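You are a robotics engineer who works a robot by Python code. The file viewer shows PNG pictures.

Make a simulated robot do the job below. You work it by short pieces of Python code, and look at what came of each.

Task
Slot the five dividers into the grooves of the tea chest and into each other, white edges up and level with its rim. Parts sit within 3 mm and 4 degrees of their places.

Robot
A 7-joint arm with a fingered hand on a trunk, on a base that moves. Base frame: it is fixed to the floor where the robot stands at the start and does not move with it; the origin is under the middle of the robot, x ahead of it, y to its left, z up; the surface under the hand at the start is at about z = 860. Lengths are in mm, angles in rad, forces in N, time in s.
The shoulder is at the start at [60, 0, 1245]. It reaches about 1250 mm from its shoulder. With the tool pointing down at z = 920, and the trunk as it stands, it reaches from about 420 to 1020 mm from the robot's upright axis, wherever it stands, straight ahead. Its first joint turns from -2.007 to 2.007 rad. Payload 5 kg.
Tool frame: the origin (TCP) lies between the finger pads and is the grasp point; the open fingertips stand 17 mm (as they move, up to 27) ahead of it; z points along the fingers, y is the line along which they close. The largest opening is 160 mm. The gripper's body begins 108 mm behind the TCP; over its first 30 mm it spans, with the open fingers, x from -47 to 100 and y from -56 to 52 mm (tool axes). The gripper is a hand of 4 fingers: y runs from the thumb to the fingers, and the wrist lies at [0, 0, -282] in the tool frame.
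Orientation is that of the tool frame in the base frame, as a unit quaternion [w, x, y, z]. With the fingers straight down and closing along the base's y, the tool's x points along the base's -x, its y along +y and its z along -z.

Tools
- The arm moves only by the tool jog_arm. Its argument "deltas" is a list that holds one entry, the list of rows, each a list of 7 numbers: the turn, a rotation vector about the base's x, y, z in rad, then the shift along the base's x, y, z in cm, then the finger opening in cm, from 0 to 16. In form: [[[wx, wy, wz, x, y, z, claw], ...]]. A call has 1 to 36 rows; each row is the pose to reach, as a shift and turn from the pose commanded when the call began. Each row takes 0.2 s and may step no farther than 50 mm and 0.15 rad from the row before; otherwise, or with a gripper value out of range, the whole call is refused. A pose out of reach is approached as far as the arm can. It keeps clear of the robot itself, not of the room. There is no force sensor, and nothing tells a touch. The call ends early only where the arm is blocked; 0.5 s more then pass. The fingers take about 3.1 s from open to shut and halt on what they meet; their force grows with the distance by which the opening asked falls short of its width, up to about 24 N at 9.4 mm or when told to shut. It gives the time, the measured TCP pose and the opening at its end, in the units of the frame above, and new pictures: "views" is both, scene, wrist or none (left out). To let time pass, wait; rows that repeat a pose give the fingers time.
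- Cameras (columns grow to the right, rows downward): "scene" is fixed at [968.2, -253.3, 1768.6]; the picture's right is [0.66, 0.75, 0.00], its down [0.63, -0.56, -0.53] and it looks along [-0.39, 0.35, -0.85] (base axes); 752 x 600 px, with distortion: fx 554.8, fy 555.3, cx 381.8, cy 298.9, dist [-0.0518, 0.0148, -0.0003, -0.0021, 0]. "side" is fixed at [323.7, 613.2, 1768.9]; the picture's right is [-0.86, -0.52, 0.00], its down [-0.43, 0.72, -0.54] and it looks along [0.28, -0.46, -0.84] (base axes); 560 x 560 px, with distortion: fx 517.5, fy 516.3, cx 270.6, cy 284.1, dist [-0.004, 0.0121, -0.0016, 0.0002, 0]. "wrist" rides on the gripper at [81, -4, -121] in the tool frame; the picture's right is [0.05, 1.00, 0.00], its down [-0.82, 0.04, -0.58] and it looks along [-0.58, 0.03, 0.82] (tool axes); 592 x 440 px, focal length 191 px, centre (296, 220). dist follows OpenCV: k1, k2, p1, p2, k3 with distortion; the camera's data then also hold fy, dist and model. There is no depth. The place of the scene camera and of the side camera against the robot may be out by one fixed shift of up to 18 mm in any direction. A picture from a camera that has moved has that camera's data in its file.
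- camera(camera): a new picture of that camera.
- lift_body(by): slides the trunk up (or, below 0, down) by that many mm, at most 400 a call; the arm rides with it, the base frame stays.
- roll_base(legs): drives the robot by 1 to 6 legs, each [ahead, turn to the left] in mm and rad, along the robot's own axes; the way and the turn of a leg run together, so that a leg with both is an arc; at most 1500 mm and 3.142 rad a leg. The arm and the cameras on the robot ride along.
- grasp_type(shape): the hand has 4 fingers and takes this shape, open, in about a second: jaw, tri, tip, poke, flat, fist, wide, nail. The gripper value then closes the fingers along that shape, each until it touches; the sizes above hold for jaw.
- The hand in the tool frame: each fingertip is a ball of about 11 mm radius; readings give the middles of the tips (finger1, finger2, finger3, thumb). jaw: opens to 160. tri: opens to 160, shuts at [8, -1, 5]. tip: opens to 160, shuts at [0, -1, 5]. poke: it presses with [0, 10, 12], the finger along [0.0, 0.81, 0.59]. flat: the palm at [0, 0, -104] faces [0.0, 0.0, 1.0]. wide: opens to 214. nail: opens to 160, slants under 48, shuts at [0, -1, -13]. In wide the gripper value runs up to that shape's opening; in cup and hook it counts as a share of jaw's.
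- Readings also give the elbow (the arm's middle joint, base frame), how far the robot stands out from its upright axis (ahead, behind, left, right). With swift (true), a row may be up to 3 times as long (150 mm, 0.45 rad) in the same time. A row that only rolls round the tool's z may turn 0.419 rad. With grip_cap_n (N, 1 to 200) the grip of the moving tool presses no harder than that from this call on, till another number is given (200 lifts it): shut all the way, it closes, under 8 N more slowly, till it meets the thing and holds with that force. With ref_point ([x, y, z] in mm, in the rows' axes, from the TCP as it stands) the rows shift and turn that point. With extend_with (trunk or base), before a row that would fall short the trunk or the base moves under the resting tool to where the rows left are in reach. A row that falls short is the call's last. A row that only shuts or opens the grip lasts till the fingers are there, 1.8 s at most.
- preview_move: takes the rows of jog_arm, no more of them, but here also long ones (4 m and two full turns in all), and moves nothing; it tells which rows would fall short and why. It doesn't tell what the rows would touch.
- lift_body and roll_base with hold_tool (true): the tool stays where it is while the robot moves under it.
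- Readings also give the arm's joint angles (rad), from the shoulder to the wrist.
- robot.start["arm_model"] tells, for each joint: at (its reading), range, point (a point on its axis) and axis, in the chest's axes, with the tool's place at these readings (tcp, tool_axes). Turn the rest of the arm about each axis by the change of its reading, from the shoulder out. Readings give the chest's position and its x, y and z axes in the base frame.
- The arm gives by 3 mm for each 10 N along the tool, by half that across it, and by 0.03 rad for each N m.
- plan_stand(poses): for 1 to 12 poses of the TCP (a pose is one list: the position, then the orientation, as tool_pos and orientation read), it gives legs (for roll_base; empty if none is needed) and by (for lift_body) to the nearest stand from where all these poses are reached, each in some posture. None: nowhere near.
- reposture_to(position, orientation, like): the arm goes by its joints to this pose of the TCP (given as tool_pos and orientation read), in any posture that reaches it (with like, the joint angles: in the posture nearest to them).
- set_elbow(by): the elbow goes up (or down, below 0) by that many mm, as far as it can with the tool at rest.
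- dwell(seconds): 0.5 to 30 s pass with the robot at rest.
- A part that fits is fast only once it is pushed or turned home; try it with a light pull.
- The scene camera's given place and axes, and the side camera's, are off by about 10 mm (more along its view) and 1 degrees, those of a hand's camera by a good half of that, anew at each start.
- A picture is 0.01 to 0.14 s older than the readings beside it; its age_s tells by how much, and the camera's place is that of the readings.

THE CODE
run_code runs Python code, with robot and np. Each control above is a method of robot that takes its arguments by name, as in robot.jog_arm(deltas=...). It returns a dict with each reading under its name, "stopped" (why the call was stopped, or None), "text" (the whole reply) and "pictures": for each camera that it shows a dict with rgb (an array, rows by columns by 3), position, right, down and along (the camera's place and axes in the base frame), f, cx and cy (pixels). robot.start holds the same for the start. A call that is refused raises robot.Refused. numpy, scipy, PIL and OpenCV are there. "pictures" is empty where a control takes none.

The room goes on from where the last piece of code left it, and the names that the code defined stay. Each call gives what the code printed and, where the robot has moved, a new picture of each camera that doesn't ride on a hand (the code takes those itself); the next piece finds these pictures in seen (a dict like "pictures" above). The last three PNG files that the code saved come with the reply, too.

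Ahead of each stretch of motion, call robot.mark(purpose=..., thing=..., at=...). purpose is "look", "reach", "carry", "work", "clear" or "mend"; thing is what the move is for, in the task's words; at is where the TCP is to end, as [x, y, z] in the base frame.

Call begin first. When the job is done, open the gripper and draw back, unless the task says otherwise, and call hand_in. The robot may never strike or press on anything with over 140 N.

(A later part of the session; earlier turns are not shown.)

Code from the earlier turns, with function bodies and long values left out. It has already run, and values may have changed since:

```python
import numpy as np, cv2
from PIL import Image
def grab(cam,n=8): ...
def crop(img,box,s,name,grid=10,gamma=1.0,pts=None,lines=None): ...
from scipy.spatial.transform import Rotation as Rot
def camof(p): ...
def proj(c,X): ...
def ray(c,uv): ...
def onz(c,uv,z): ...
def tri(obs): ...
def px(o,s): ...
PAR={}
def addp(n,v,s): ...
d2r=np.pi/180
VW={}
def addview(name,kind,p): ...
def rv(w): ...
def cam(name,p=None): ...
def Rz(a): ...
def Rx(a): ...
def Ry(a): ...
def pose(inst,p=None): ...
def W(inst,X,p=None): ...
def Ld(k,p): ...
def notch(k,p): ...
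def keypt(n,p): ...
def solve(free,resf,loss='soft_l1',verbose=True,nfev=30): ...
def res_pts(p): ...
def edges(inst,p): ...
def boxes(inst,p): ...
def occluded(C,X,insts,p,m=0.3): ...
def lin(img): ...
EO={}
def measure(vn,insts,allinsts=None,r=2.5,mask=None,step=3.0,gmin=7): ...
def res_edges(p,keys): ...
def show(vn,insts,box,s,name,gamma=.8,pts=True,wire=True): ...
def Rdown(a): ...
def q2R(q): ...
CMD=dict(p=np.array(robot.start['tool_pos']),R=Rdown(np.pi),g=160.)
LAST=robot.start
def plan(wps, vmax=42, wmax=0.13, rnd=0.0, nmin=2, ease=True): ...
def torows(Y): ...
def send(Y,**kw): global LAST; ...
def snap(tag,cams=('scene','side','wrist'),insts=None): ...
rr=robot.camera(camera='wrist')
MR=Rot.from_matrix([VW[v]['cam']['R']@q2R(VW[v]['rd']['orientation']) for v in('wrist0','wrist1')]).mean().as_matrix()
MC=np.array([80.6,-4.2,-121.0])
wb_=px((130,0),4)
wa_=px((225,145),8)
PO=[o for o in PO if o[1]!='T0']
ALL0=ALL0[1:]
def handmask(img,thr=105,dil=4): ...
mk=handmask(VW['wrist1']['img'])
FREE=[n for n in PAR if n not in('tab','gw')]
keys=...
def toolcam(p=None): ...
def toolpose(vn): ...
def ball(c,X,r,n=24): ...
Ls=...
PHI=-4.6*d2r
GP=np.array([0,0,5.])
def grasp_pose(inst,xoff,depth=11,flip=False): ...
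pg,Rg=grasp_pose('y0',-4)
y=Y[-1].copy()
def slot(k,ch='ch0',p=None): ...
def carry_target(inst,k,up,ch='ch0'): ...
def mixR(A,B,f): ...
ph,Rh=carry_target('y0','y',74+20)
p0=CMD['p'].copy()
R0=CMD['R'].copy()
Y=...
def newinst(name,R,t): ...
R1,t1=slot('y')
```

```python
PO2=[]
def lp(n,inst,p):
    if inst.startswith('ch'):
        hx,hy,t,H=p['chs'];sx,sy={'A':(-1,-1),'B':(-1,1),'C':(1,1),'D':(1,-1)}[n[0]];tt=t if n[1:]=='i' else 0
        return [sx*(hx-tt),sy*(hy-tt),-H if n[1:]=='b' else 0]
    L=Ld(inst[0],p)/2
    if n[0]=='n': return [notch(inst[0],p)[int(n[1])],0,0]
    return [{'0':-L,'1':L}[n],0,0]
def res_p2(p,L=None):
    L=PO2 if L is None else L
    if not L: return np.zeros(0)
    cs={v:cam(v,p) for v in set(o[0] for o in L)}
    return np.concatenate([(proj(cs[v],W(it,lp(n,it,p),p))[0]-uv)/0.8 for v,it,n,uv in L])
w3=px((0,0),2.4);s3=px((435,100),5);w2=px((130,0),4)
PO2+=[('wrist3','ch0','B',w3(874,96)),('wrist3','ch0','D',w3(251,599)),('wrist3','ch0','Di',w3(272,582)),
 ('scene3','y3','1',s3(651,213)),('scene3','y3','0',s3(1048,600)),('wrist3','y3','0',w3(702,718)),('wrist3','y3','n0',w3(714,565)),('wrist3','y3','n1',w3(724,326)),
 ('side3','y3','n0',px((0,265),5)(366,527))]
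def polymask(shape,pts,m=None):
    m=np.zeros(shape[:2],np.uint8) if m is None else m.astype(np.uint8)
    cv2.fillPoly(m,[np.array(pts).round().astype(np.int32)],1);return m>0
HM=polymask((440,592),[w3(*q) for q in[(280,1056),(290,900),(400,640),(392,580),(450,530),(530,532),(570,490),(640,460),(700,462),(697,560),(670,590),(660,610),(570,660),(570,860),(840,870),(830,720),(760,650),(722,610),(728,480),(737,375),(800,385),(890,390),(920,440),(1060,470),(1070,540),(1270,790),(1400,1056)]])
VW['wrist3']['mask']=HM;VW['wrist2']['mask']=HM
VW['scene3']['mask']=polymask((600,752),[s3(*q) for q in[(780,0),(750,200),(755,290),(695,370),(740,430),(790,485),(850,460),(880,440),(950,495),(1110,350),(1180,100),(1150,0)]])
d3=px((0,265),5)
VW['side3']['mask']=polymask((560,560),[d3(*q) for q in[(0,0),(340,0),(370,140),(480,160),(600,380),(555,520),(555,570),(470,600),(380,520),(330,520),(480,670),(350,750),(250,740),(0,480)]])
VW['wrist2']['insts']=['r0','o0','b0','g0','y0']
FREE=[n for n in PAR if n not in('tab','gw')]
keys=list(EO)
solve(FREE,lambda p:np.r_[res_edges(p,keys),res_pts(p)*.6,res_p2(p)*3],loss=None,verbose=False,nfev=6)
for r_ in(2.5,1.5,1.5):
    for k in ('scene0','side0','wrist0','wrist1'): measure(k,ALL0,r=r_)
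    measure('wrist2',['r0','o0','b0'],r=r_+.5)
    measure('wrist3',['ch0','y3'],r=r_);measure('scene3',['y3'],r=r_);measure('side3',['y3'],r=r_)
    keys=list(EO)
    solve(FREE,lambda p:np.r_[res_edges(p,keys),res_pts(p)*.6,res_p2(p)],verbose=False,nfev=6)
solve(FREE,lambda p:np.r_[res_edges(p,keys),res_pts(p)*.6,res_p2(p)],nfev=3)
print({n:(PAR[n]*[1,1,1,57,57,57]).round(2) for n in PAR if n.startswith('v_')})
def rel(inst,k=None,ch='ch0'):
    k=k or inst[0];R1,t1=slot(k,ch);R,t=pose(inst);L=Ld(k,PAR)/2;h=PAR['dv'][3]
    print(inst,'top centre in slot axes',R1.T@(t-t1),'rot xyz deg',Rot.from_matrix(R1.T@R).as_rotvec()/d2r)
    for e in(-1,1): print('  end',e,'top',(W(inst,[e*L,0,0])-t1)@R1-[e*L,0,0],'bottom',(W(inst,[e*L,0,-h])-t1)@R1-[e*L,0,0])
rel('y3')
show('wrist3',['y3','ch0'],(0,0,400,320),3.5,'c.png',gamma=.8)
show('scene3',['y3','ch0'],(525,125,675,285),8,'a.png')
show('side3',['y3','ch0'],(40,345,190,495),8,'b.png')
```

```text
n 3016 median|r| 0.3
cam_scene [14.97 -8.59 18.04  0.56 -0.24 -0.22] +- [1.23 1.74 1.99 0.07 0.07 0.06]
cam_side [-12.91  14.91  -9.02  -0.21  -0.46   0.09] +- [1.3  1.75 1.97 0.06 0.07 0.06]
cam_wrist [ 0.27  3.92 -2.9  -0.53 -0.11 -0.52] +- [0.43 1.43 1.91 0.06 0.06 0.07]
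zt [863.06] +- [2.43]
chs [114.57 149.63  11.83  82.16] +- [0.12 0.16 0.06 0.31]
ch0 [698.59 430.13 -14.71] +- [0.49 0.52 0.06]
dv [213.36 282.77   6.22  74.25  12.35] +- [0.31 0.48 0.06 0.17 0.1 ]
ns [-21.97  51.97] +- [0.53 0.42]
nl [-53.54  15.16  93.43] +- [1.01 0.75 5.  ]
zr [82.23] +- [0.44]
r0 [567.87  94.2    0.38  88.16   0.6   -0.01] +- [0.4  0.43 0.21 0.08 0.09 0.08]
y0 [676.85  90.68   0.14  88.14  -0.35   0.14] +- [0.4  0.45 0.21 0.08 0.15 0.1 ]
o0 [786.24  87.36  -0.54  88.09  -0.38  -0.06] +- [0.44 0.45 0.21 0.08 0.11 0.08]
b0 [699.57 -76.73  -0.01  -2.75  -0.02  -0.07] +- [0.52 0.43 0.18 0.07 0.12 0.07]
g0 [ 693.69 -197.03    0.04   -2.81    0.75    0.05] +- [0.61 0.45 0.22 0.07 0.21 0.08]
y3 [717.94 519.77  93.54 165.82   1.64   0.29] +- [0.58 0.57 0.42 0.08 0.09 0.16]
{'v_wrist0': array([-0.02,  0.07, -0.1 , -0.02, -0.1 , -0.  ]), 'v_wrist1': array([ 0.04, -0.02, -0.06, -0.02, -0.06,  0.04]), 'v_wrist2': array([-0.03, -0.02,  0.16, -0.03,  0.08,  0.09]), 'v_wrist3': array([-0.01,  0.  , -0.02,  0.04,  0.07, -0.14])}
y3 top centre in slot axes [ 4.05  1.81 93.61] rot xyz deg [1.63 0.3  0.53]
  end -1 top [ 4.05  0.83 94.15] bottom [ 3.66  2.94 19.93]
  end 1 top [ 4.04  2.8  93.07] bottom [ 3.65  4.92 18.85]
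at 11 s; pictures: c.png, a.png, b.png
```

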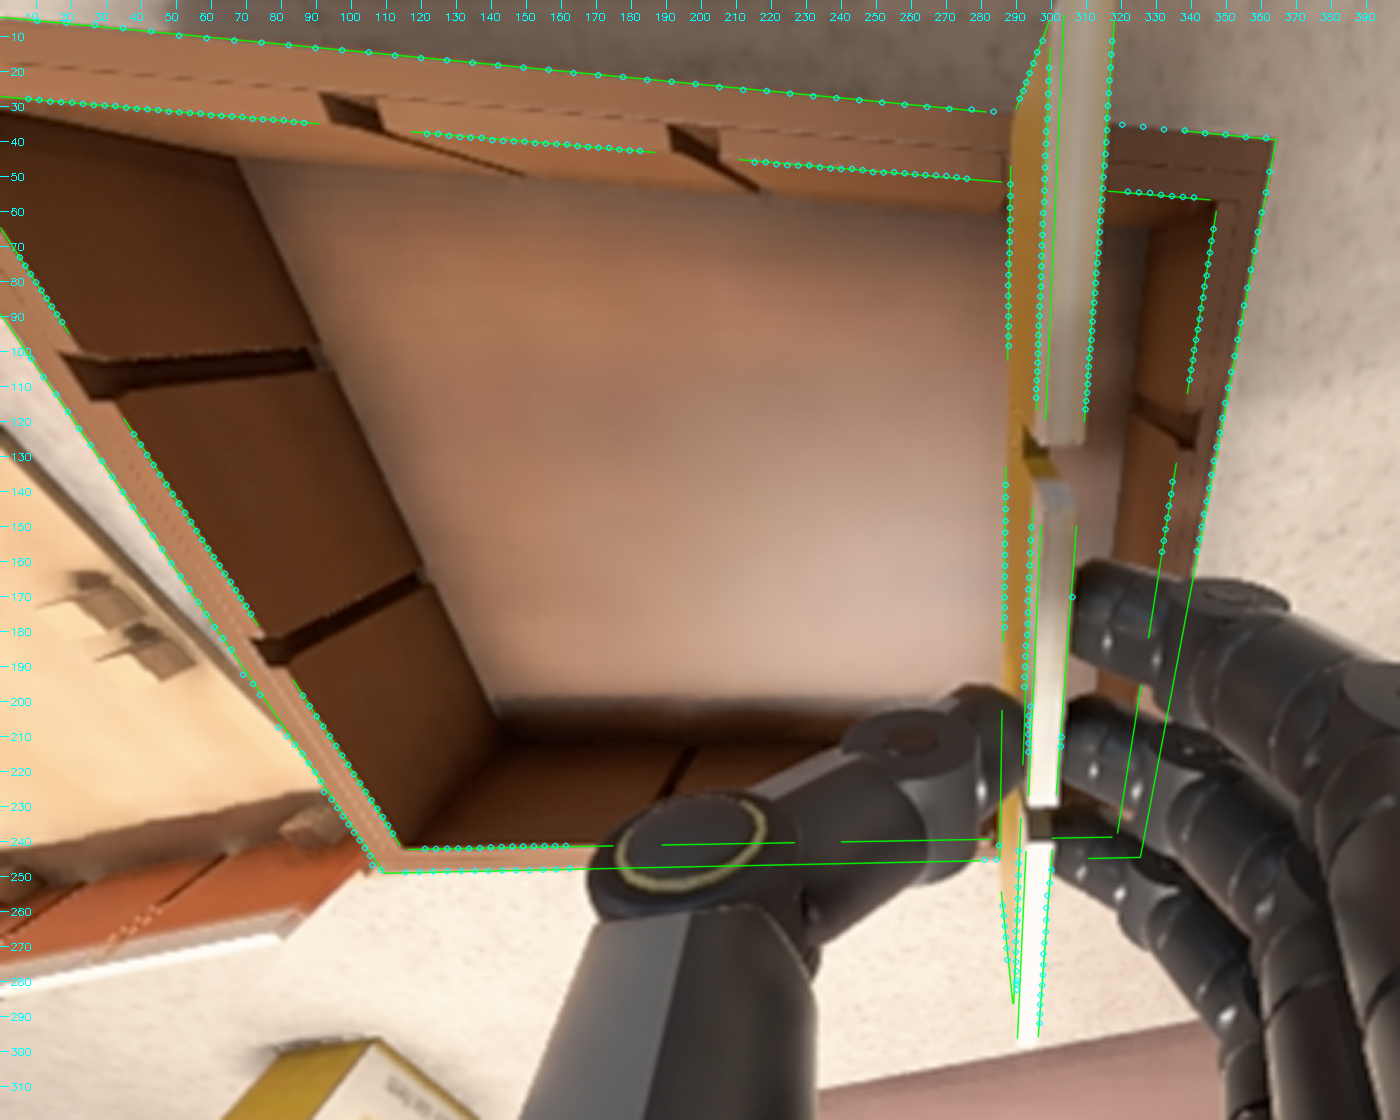

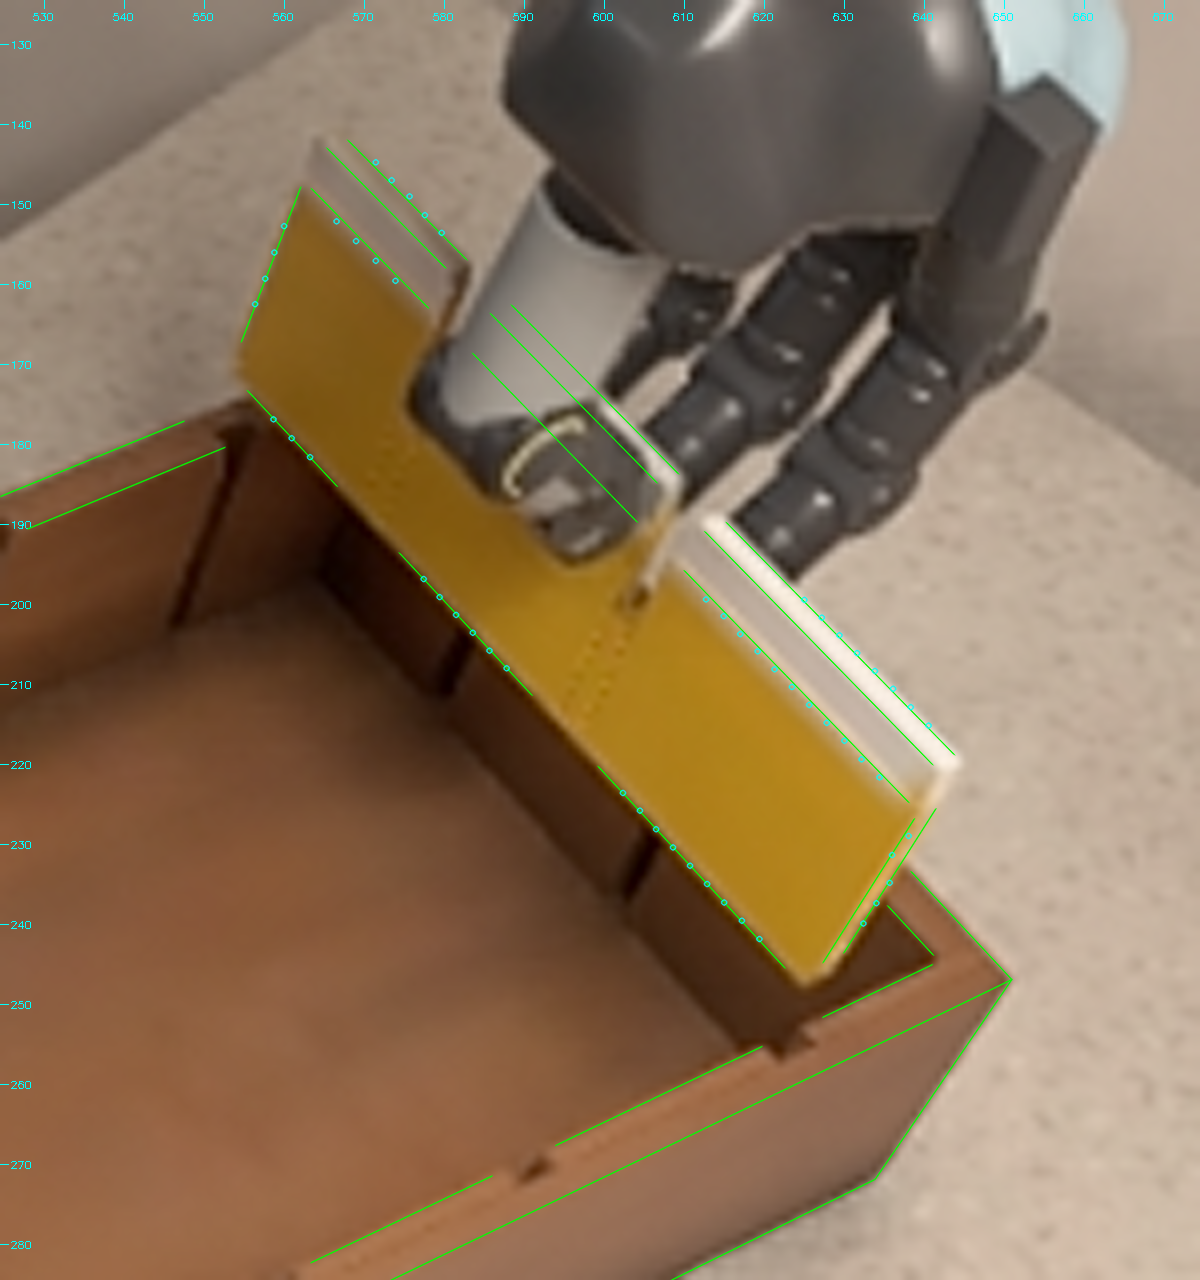

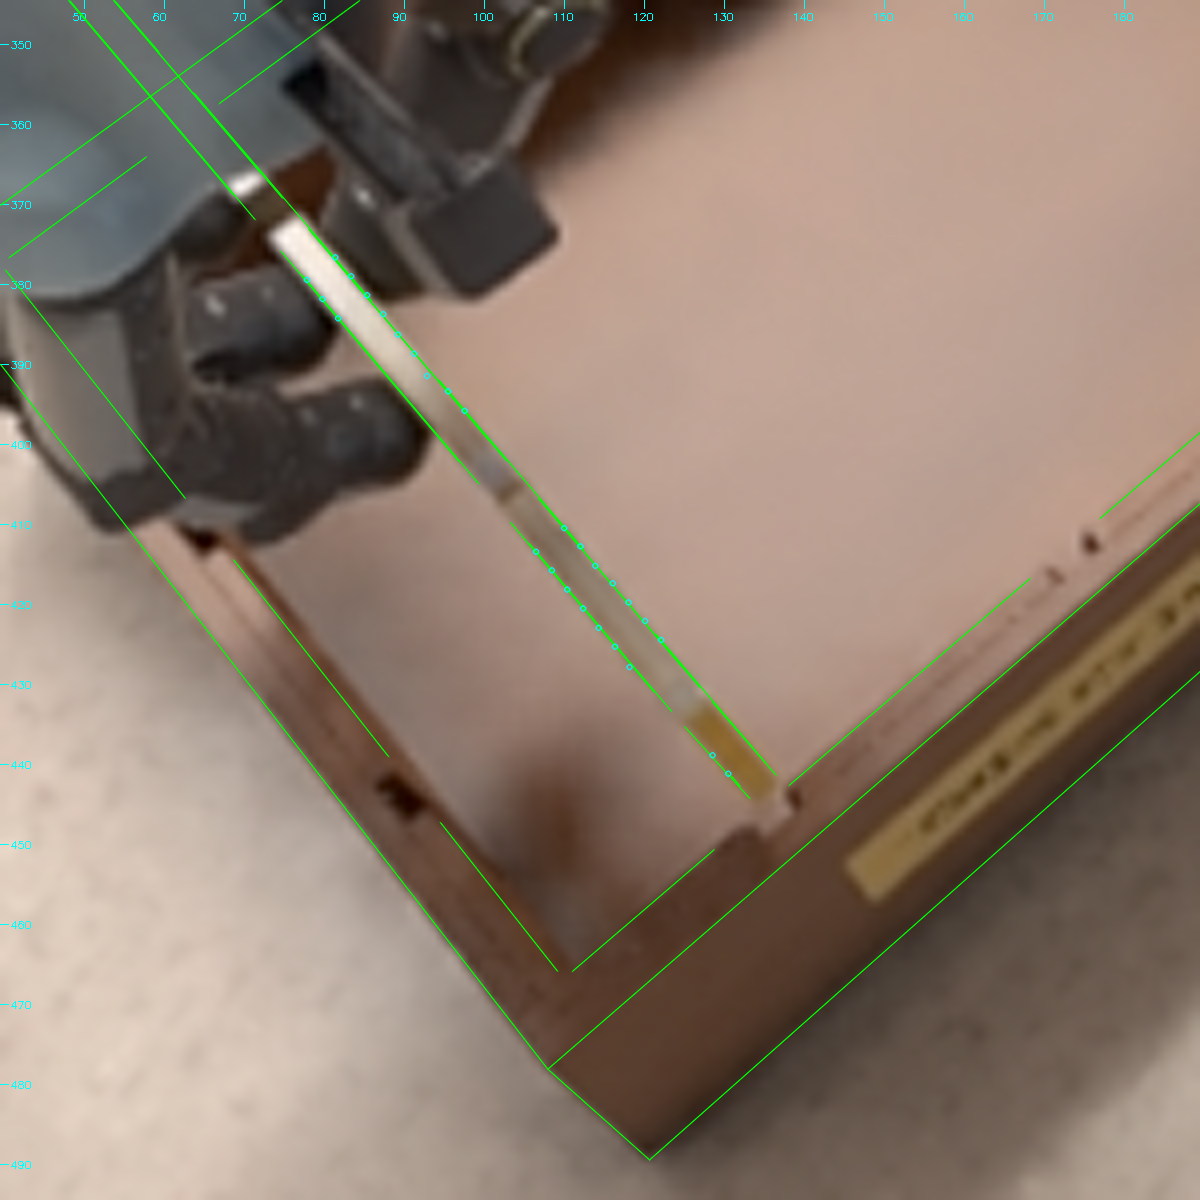

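```python
def rect(vn,inst,O,U,V,ur,vr,s=4,gamma=.7):
    u=np.arange(ur[0],ur[1],1/s);v=np.arange(vr[0],vr[1],1/s);uu,vv=np.meshgrid(u,v)
    X=np.array(O,float)+uu[...,None]*np.array(U)+vv[...,None]*np.array(V)
    q=proj(cam(vn),W(inst,X.reshape(-1,3))).reshape(*uu.shape,2).astype(np.float32)
    im=cv2.remap(VW[vn]['img'],q[...,0],q[...,1],cv2.INTER_CUBIC)
    return ((im/255.)**gamma*255).astype(np.uint8),u,v
def strip(vn,inst,O,U,V,ur,vr,marks,s=4,gamma=.6):
    im,u,v=rect(vn,inst,O,U,V,ur,vr,s,gamma);im=im.copy()
    for m in marks:
        x=int(round((m-ur[0])*s))
        for y in range(0,im.shape[0],8): cv2.line(im,(x,y),(x,y+2),(0,255,0),1)
    for m in range(int(ur[0]//10+1)*10,int(ur[1]),10):
        x=int((m-ur[0])*s);cv2.line(im,(x,0),(x,5),(0,255,255),1);cv2.putText(im,str(m),(x-10,15),0,.33,(0,255,255),1)
    cv2.putText(im,vn,(3,30),0,.45,(255,255,255),1)
    return im
def stack(L,name):
    w=max(i.shape[1] for i in L);Image.fromarray(np.vstack([np.pad(i,((0,4),(0,w-i.shape[1]),(0,0))) for i in L])).save(name)
hx,hy,t,H=PAR['chs'];nl=PAR['nl'];gs=-PAR['ns']
L=[]
for vn,sx in(('side0',1),('scene0',-1)): L.append(strip(vn,'ch0',[sx*(hx-t),0,0],[0,1,0],[0,0,-1],(-155,155),(-12,60),nl,4.5))
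for vn,sx in(('side0',1),('side0',-1),('scene0',1),('scene0',-1),('wrist3',-1)): L.append(strip(vn,'ch0',[0,0,0],[0,1,0],[sx,0,0],(-155,155),(hx-t-8,hx+5),nl,4.5))
stack(L,'a.png');L=[]
for vn,sy in(('side0',-1),('scene0',1),('wrist3',-1)): L.append(strip(vn,'ch0',[0,sy*(hy-t),0],[1,0,0],[0,0,-1],(-120,120),(-12,45),gs,5))
for vn,sy in(('side0',1),('side0',-1),('scene0',1),('wrist3',1),('wrist3',-1)): L.append(strip(vn,'ch0',[0,0,0],[1,0,0],[0,sy,0],(-120,120),(hy-t-6,hy+3),gs,5))
stack(L,'b.png')
def dip(vn,inst,O,U,V,c,vr,hw=10):
    im,u,v=rect(vn,inst,O,U,V,(c-hw,c+hw),vr,8,1.);g=im.astype(float).mean((0,2));bg=np.linspace(g[:12].mean(),g[-12:].mean(),len(g));d=bg-g
    m=d>d.max()/2;return round((u[m].min()+u[m].max())/2,2),round(u[m].max()-u[m].min(),1)
print('long',[dip('side0','ch0',[hx-t,0,0],[0,1,0],[0,0,-1],c,(15,55)) for c in nl],[dip('side0','ch0',[0,0,0],[0,1,0],[1,0,0],c,(hx-t+1.5,hx-t+4.5),14) for c in nl])
print('short',[dip('wrist3','ch0',[0,-(hy-t),0],[1,0,0],[0,0,-1],c,(15,55)) for c in gs],[dip('scene0','ch0',[0,(hy-t),0],[1,0,0],[0,0,-1],c,(15,55)) for c in gs])
```

```text
long [(np.float64(-54.79), np.float64(6.5)), (np.float64(15.16), np.float64(6.2)), (np.float64(89.74), np.float64(6.6))] [(np.float64(-55.1), np.float64(10.4)), (np.float64(14.78), np.float64(10.5)), (np.float64(89.62), np.float64(10.4))]
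short [(np.float64(21.97), np.float64(6.2)), (np.float64(-51.78), np.float64(6.4))] [(np.float64(22.91), np.float64(5.4)), (np.float64(-50.22), np.float64(4.2))]
at 11 s; pictures: a.png, b.png
```

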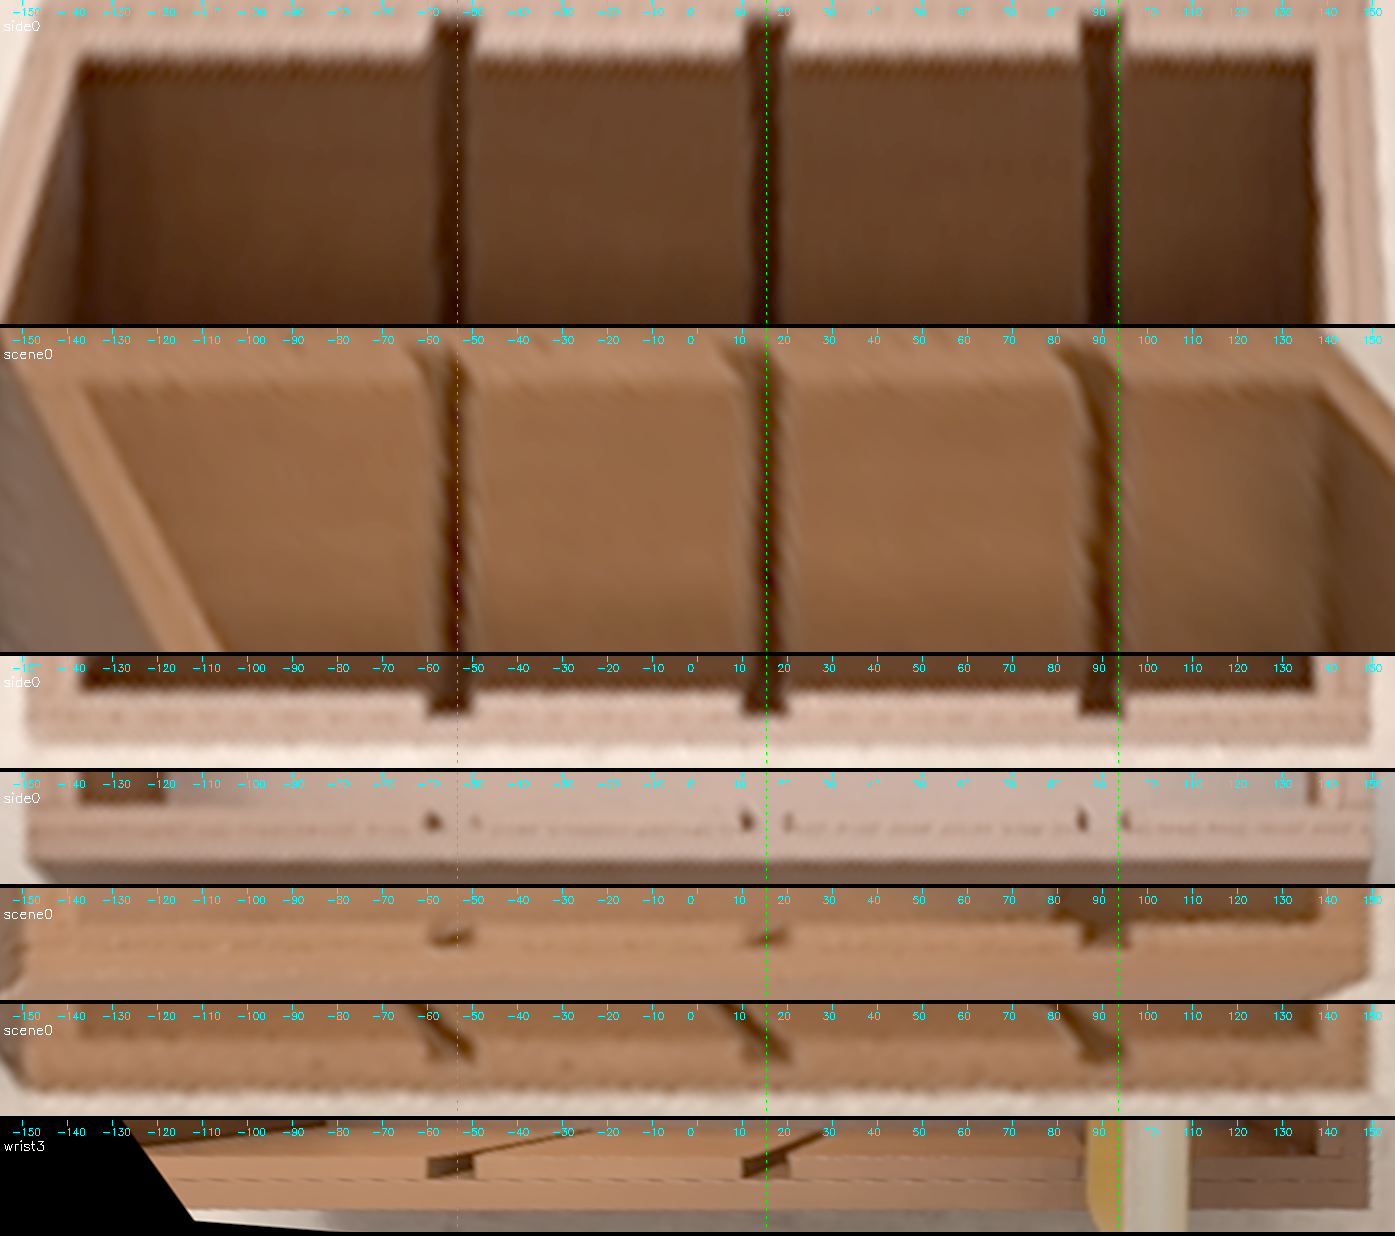

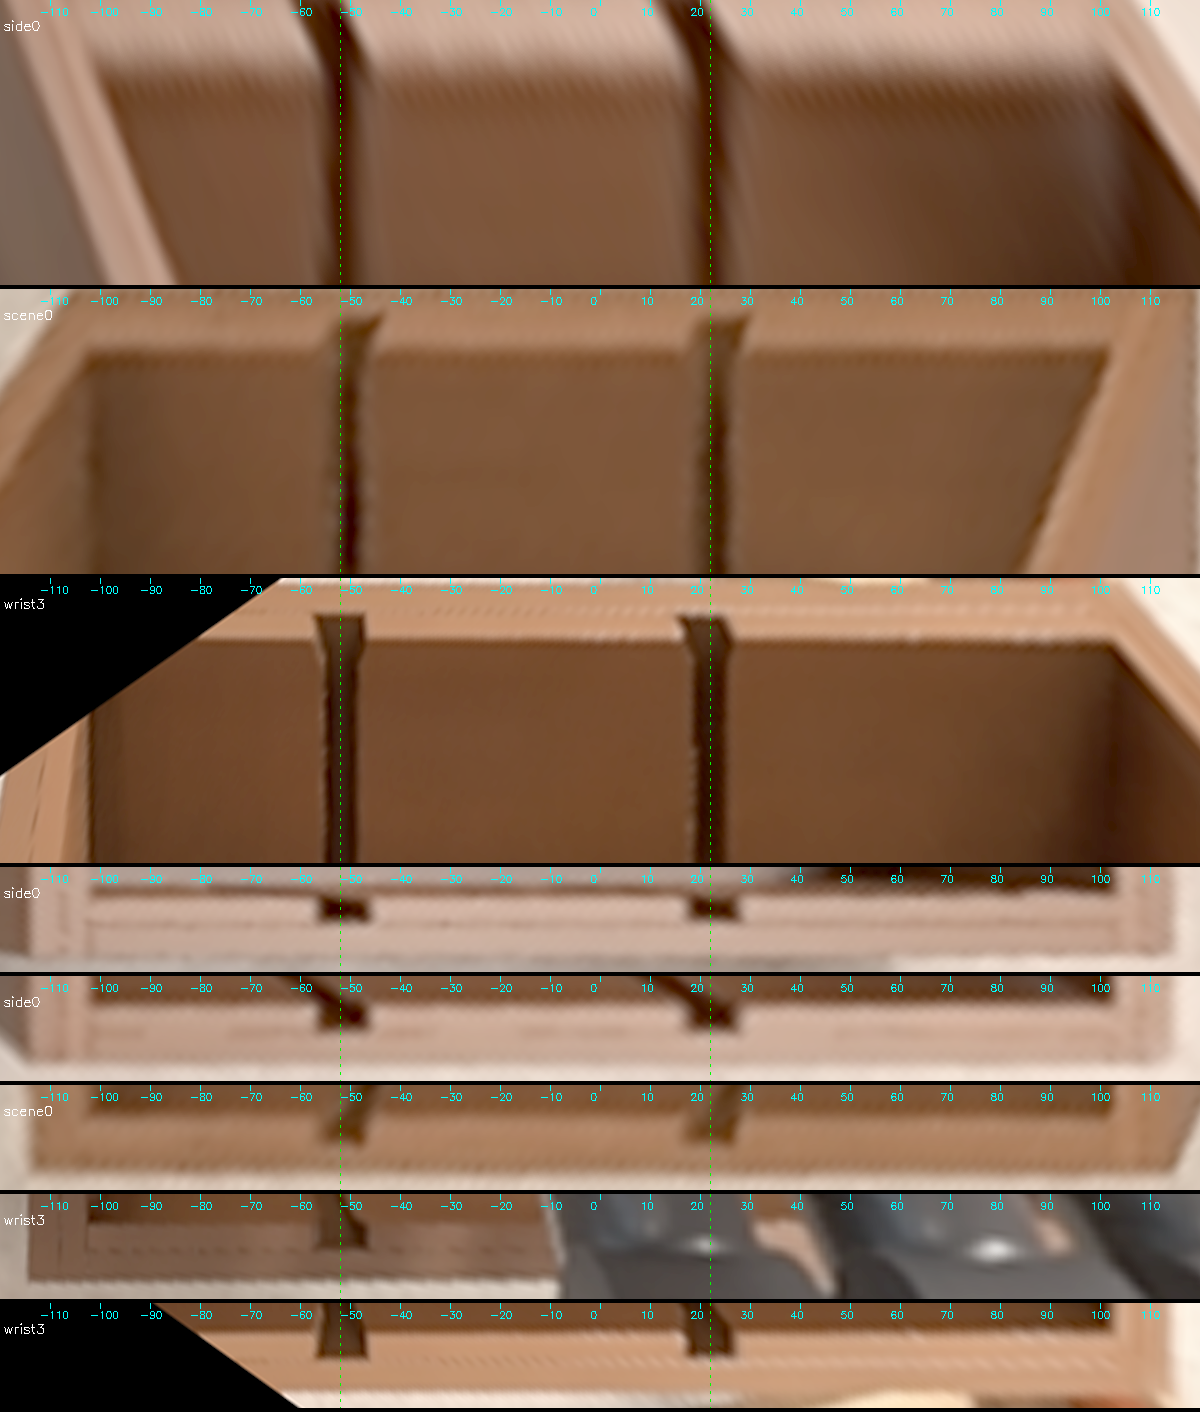

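```python
addp('nl',[-54.8,15.1,89.9],.05);addp('ns',[-22.0,51.7],.05)
rel('y3')
def move_to_slot(inst,up,vmax=12,g=0,extra=(),ch='ch0',lead=None):
    k=inst[0];p1,R1=carry_target(inst,k,up,ch)
    wp=[(p1,R1,g)]
    if lead: wp=[(p1+[0,0,lead],R1,g)]+wp
    return plan(wp,vmax=vmax,wmax=.03,rnd=.5)
def held_next(inst,name,old):
    R,t=pose(inst);D=CMD['R']@old['R'].T
    newinst(name,D@R,CMD['p']+D@(t-old['p']))
old=dict(CMD)
Y=move_to_slot('y3',74.25+3);print(Y.round(3))
r=send(Y);held_next('y3','y4',old)
snap('4',insts=['ch0','y4','r0','o0','b0','g0'])
def shiftmask(vfrom,vto,pA,pB):
    d=(proj(cam(vto),pB)-proj(cam(vfrom),pA))[0]
    return cv2.warpAffine(VW[vfrom]['mask'].astype(np.uint8),np.array([[1,0,d[0]],[0,1,d[1]]]),VW[vfrom]['mask'].shape[::-1])>0
VW['wrist4']['mask']=HM
for k in('scene','side'): VW[k+'4']['mask']=shiftmask(k+'3',k+'4',old['p']+[0,0,30],CMD['p']+[0,0,30])
def fit_local(tag,inst,others=(),rs=(2.5,1.5,1.5),freeextra=(),pts=None,verbose=True,cams=('wrist','scene','side')):
    for r_ in rs:
        ks=[]
        for k in cams:
            its=[inst]+(list(others) if k=='wrist' or freeextra else [])
            measure(k+tag,its,r=r_);ks+=[(k+tag,i) for i in its]
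        solve([inst,'v_wrist'+tag]+list(freeextra),lambda p:np.r_[res_edges(p,ks),res_p2(p,pts or [])],verbose=False,nfev=8)
    solve([inst,'v_wrist'+tag]+list(freeextra),lambda p:np.r_[res_edges(p,ks),res_p2(p,pts or [])],verbose=verbose,nfev=2)
    print('wrist view shift',PAR['v_wrist'+tag]*[1,1,1,57,57,57])
fit_local('4','y4',['ch0']);rel('y4')
show('wrist4',['y4','ch0'],(200,0,400,320),4,'c.png',gamma=.8,pts=False)
show('scene4',['y4','ch0'],(525,125,675,285),8,'a.png',pts=False)
show('side4',['y4','ch0'],(40,345,190,495),8,'b.png',pts=False)
```

```text
y3 top centre in slot axes [ 4.05 -1.72 93.61] rot xyz deg [1.63 0.3  0.53]
  end -1 top [ 4.05 -2.7  94.15] bottom [ 3.66 -0.59 19.93]
  end 1 top [ 4.04 -0.73 93.07] bottom [ 3.65  1.39 18.85]
[[  0.01  -0.    -0.     0.58  -0.42  -2.74   0.  ]
 [  0.01  -0.    -0.01   1.74  -1.25  -8.21   0.  ]
 [  0.02  -0.    -0.01   2.9   -2.09 -13.68   0.  ]
 [  0.03  -0.    -0.01   3.47  -2.51 -16.42   0.  ]]
t 12.2 stopped None pos [727.2, 516.4, 1015.5] cmd [ 725.64  514.86 1014.81] rot err deg [-0.24  0.18  0.37] gap 3.1 
 tips [[30.3, 12.3, 6.4], [0.2, 11.6, 5.8], [-30.2, 11.6, 5.8], [-0.1, -12.0, 2.3]] q [-0.325, 0.972, 0.559, 1.278, -0.478, 0.944, -0.391]
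n 514 median|r| 0.29
y4 [721.62 517.99  76.08 165.4    0.46  -0.15] +- [0.22 0.12 0.2  0.05 0.08 0.15]
wrist view shift [-0.84 -0.54 -0.28  0.01  0.05 -0.03]
y4 top centre in slot axes [ 0.03 -0.93 76.15] rot xyz deg [ 0.46 -0.15  0.11]
  end -1 top [ 0.04 -1.13 75.87] bottom [ 0.23 -0.54  1.62]
  end 1 top [ 0.03 -0.73 76.43] bottom [ 0.23 -0.14  2.19]
at 12 s; pictures: scene, side, c.png, a.png, b.png
```

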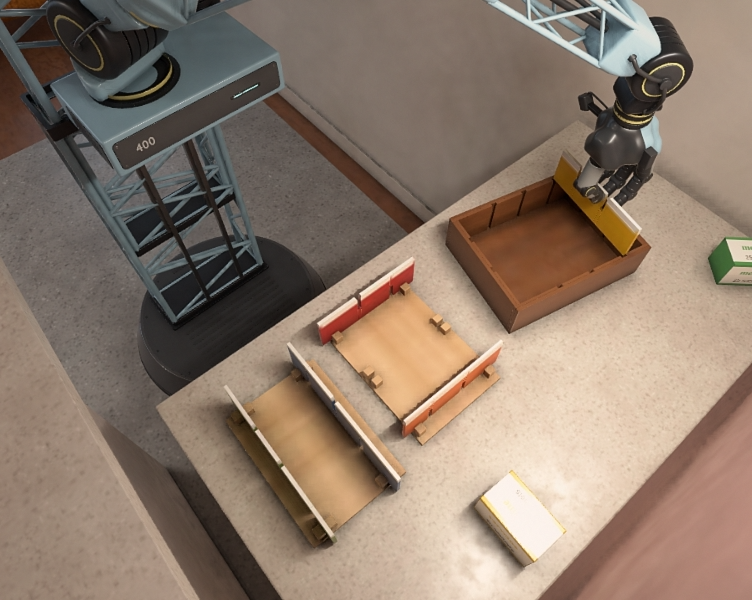

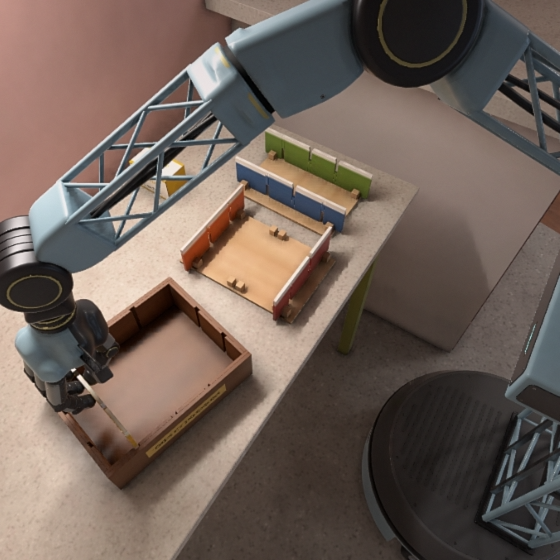

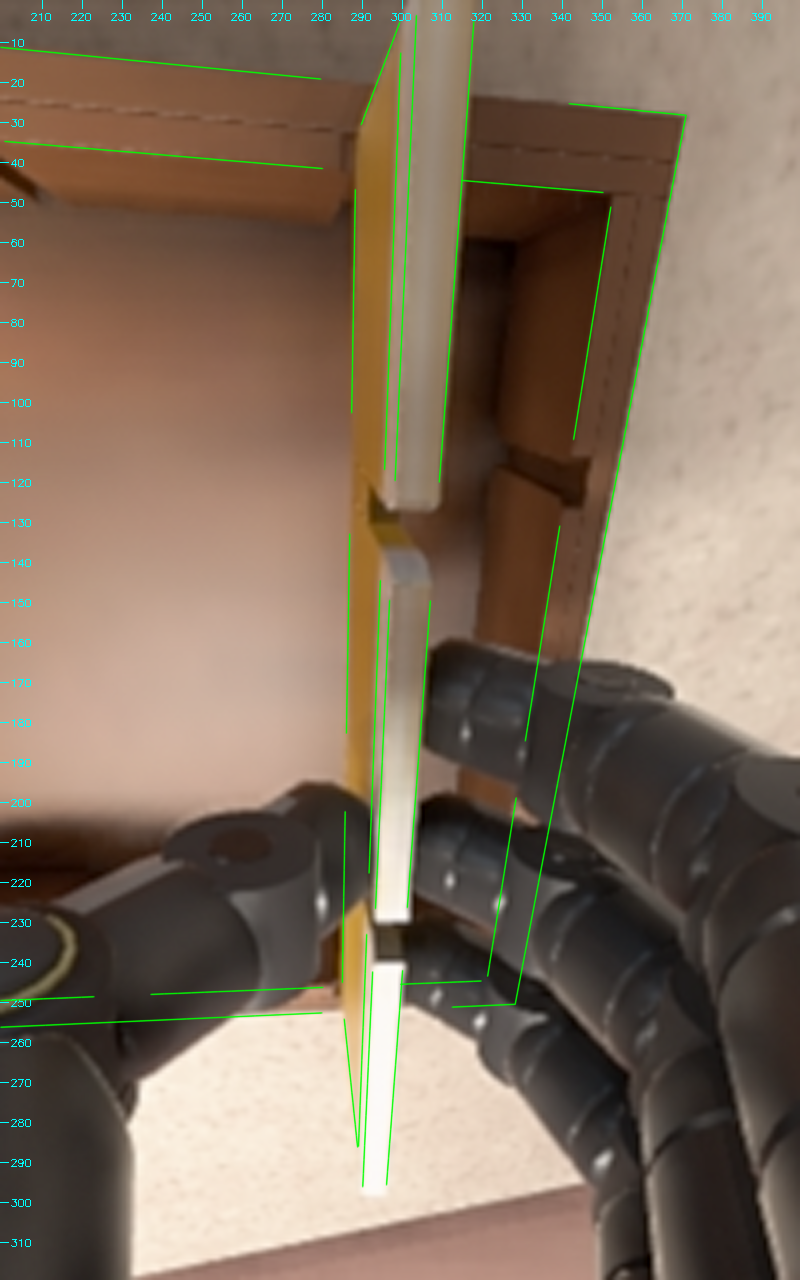

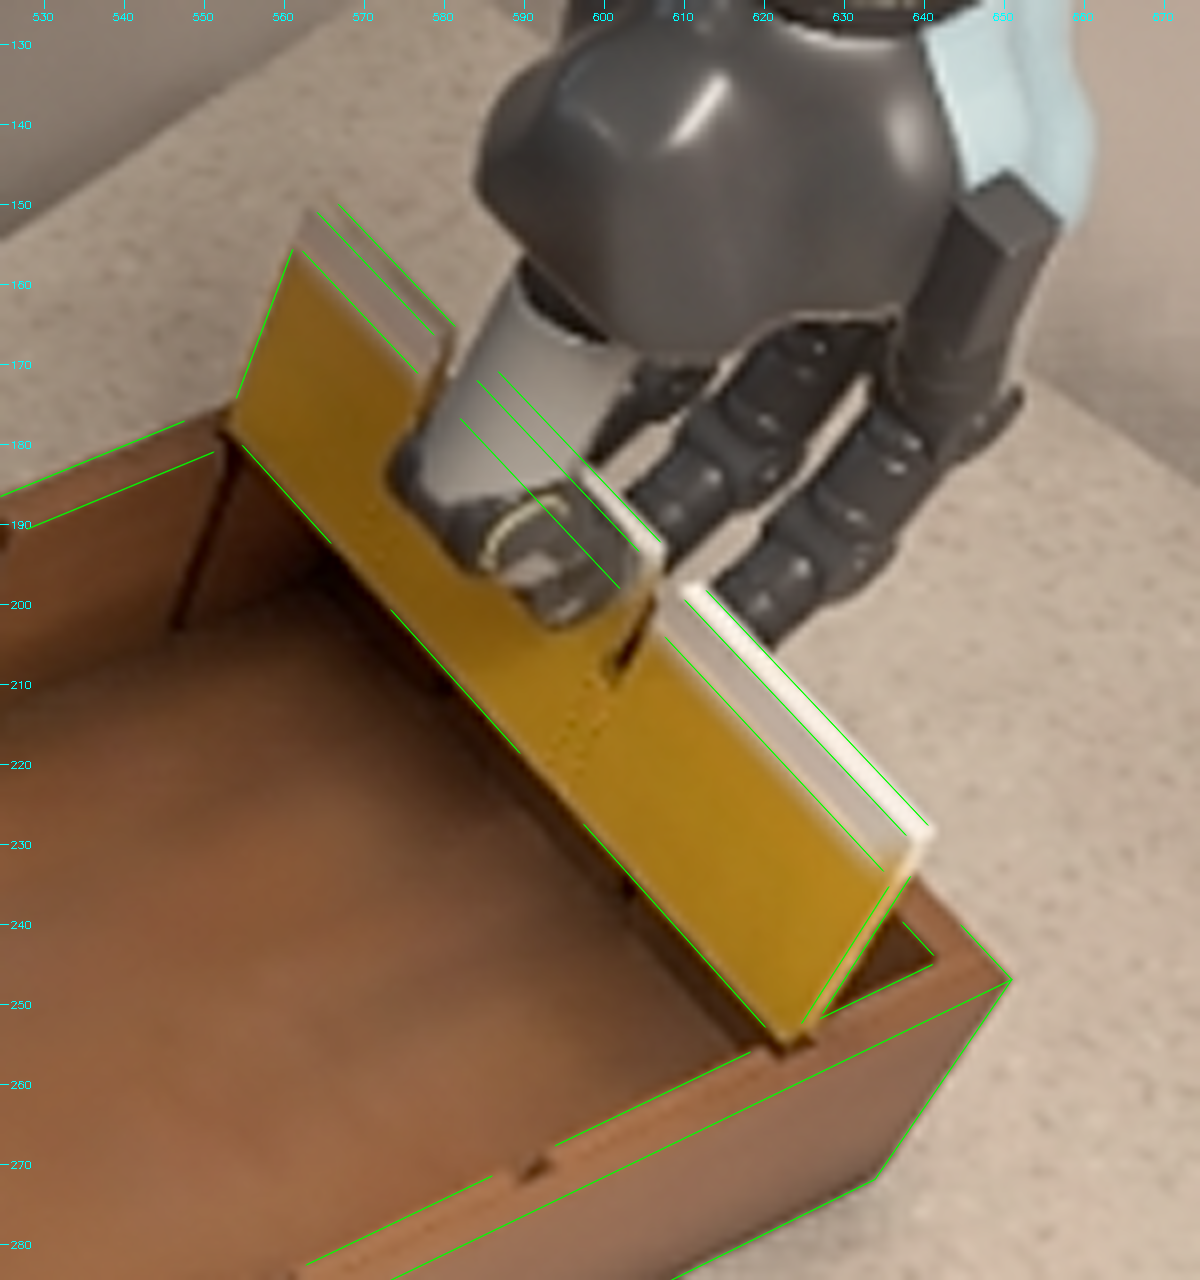

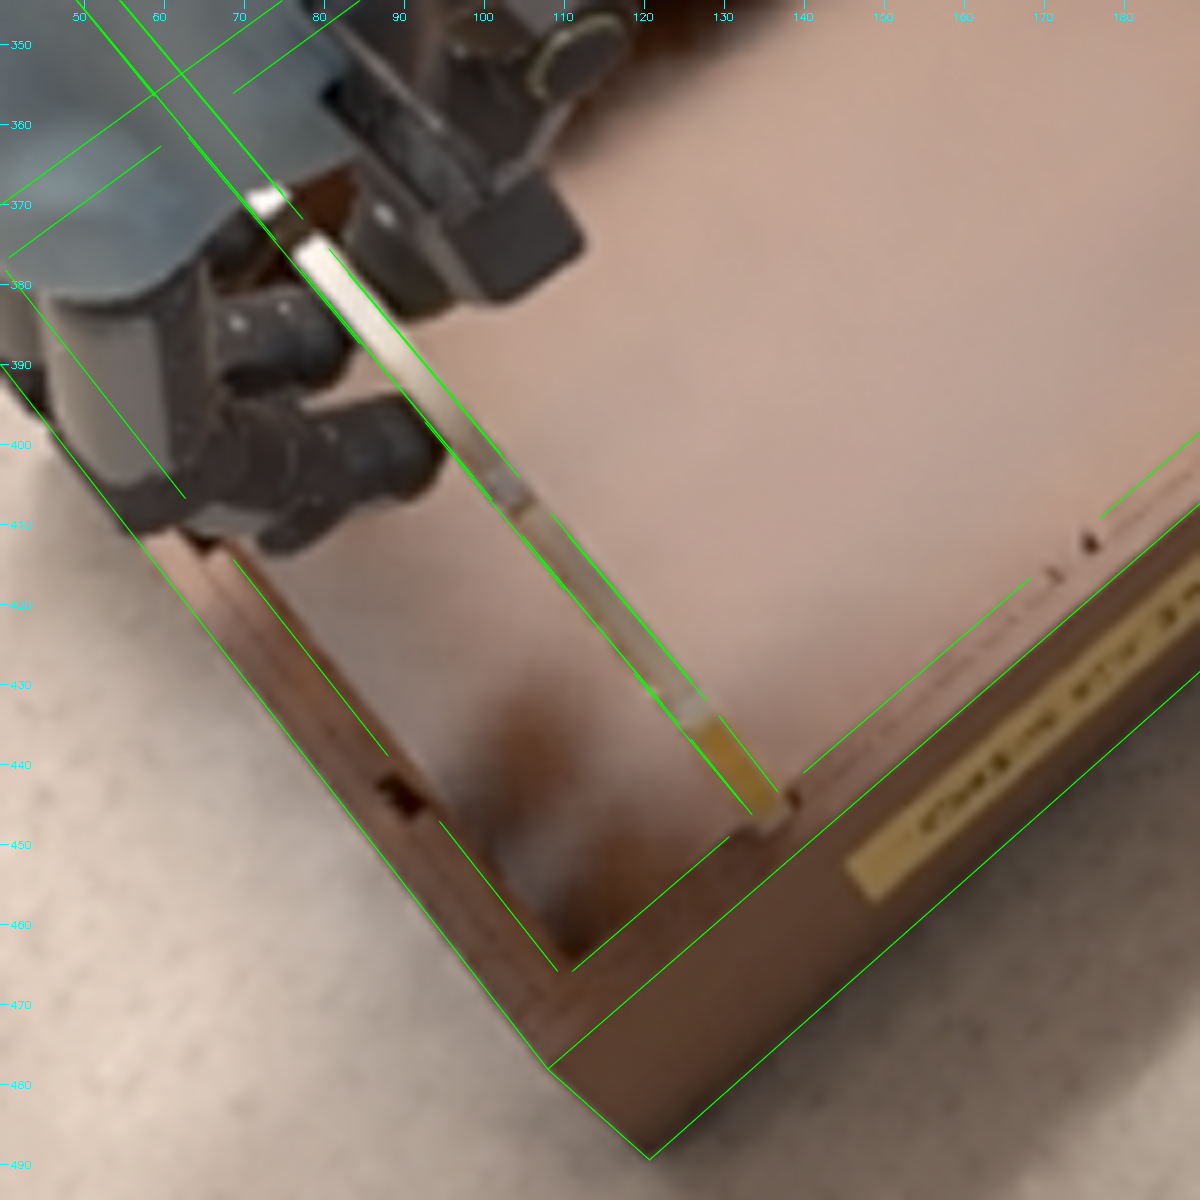

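```python
tc=toolcam()
def onx(uv,x):
    d=ray(tc,uv);return tc['C']+d*(x-tc['C'][0])/d[0]
for n,uv,xs in(('DIP',w2(880,680),(40,42)),('PIP',w2(1128,802),(41,43)),('tDIP',w2(520,850),(11,13)),('tMCP',w2(272,958),(12,14))):
    print(n,[onx(uv,x) for x in xs])
R,t=toolpose('wrist4');Rs,ts=slot('y')
print('tool in slot',Rs.T@(t-ts));print(Rs.T@R)
Ls=[]
for tp,rr in [([30,12.3,6.2],10.5),([0,11.6,6],10.5),([-30,11.6,6],10.5),([0,-12,2.3],12)]:
    u=ball(toolcam(),np.array(tp,float),rr);Ls+=[(u[i],u[i+1]) for i in range(24)]
crop(VW['wrist2']['img'],(160,140,450,300),4.5,'a.png',gamma=.5,lines=Ls)
```

```text
DIP [array([ 40.  ,  30.99, -14.  ]), array([ 42.  ,  29.2 , -19.71])]
PIP [array([ 41.  ,  48.85, -52.59]), array([ 43.  ,  46.08, -56.43])]
tDIP [array([ 11.  , -24.16, -19.47]), array([ 13.  , -23.57, -22.58])]
tMCP [array([ 12.  , -51.94, -49.07]), array([ 14.  , -50.51, -51.35])]
tool in slot [-5.46 -0.88 68.95]
[[ 1.    0.    0.01]
 [ 0.01 -0.99 -0.1 ]
 [ 0.01  0.1  -0.99]]
at 12 s; pictures: a.png
```

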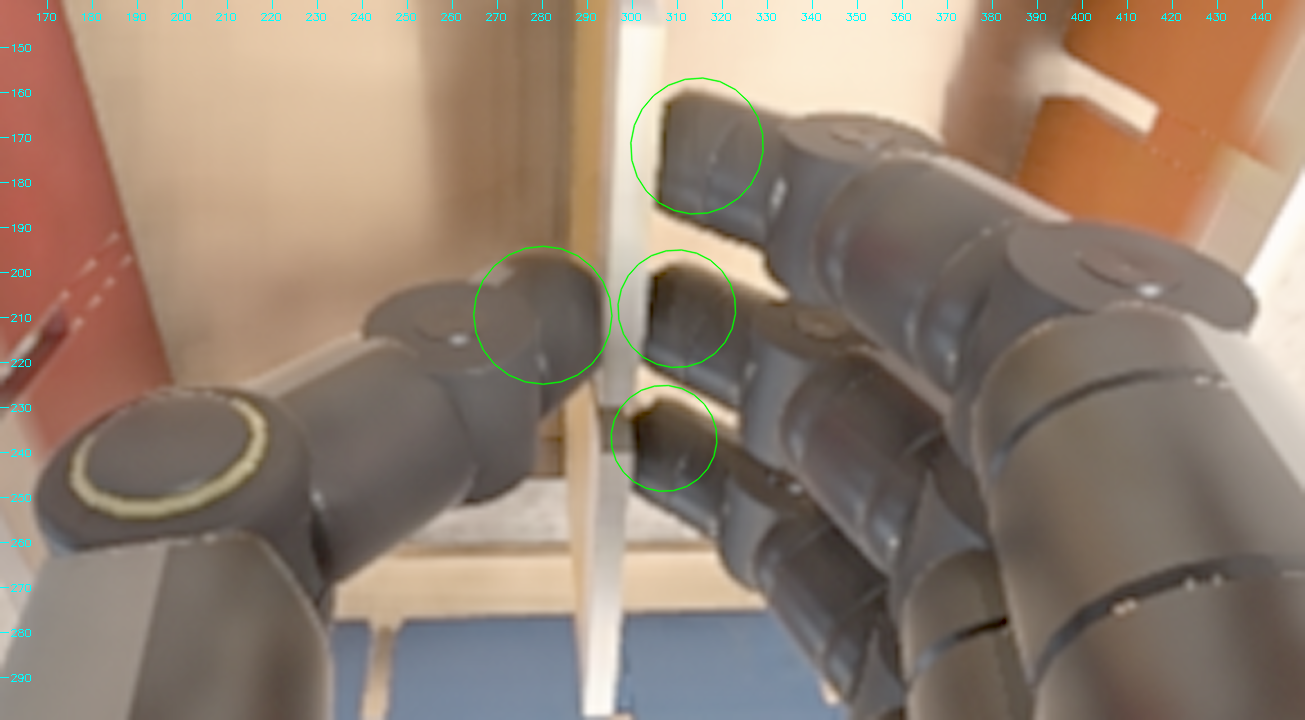

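```python
def insert(inst,up_to,ch='ch0',g=0):
    k=inst[0];p1,R1=carry_target(inst,k,up_to,ch);R,t=pose(inst);up0=t[2]-slot(k,ch)[1][2];d=up0-up_to
    steps=[3,4,5,8]+[12]*10;cum=[]
    c=0
    for s in steps:
        if c+s>d-9: break
        c+=s;cum.append(c)
    cum+=[(c+d-3)/2 if d-3-c>9 else None,d-3,d];cum=[x for x in cum if x is not None]
    w=Rot.from_matrix(R1@CMD['R'].T).as_rotvec();dp=p1+[0,0,d]-CMD['p']
    return np.array([np.r_[w*min(1,(i+1)/2),dp*min(1,(i+1)/2)-[0,0,c],g] for i,c in enumerate(cum)])
old=dict(CMD);Y=insert('y4',0);print(Y)
robot.mark(purpose='carry',thing='yellow divider',at=[float(x) for x in CMD['p']+Y[-1,3:6]])
r=send(Y);held_next('y4','y5',old)
snap('5',insts=['ch0','y5','r0','o0','b0','g0'])
print(toolpose('wrist5')[1])
show('wrist5',['y5','ch0'],(100,0,480,320),3.5,'c.png',gamma=.8,pts=False)
show('scene5',['y5','ch0'],(435,145,675,345),5,'a.png',pts=False)
show('side5',['y5','ch0'],(20,265,265,500),5,'b.png',pts=False)
```

```text
[[  0.    -0.    -0.    -0.09  -0.44  -3.     0.  ]
 [  0.01  -0.    -0.    -0.18  -0.87  -7.     0.  ]
 [  0.01  -0.    -0.    -0.18  -0.87 -12.     0.  ]
 [  0.01  -0.    -0.    -0.18  -0.87 -20.     0.  ]
 [  0.01  -0.    -0.    -0.18  -0.87 -32.     0.  ]
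 [  0.01  -0.    -0.    -0.18  -0.87 -44.     0.  ]
 [  0.01  -0.    -0.    -0.18  -0.87 -56.     0.  ]
 [  0.01  -0.    -0.    -0.18  -0.87 -64.58   0.  ]
 [  0.01  -0.    -0.    -0.18  -0.87 -73.15   0.  ]
 [  0.01  -0.    -0.    -0.18  -0.87 -76.15   0.  ]]
t 14.5 stopped None pos [727.9, 513.9, 938.8] cmd [725.46 513.99 938.66] rot err deg [-0.23  0.08 -0.12] gap 3.1 
 tips [[30.1, 10.8, 5.3], [0.2, 11.6, 5.8], [-30.2, 11.6, 5.8], [-0.1, -12.0, 2.3]] q [-0.333, 1.052, 0.532, 1.295, -0.522, 0.84, -0.361]
[726.49 514.1  938.85]
at 15 s; pictures: scene, side, c.png, a.png, b.png
```

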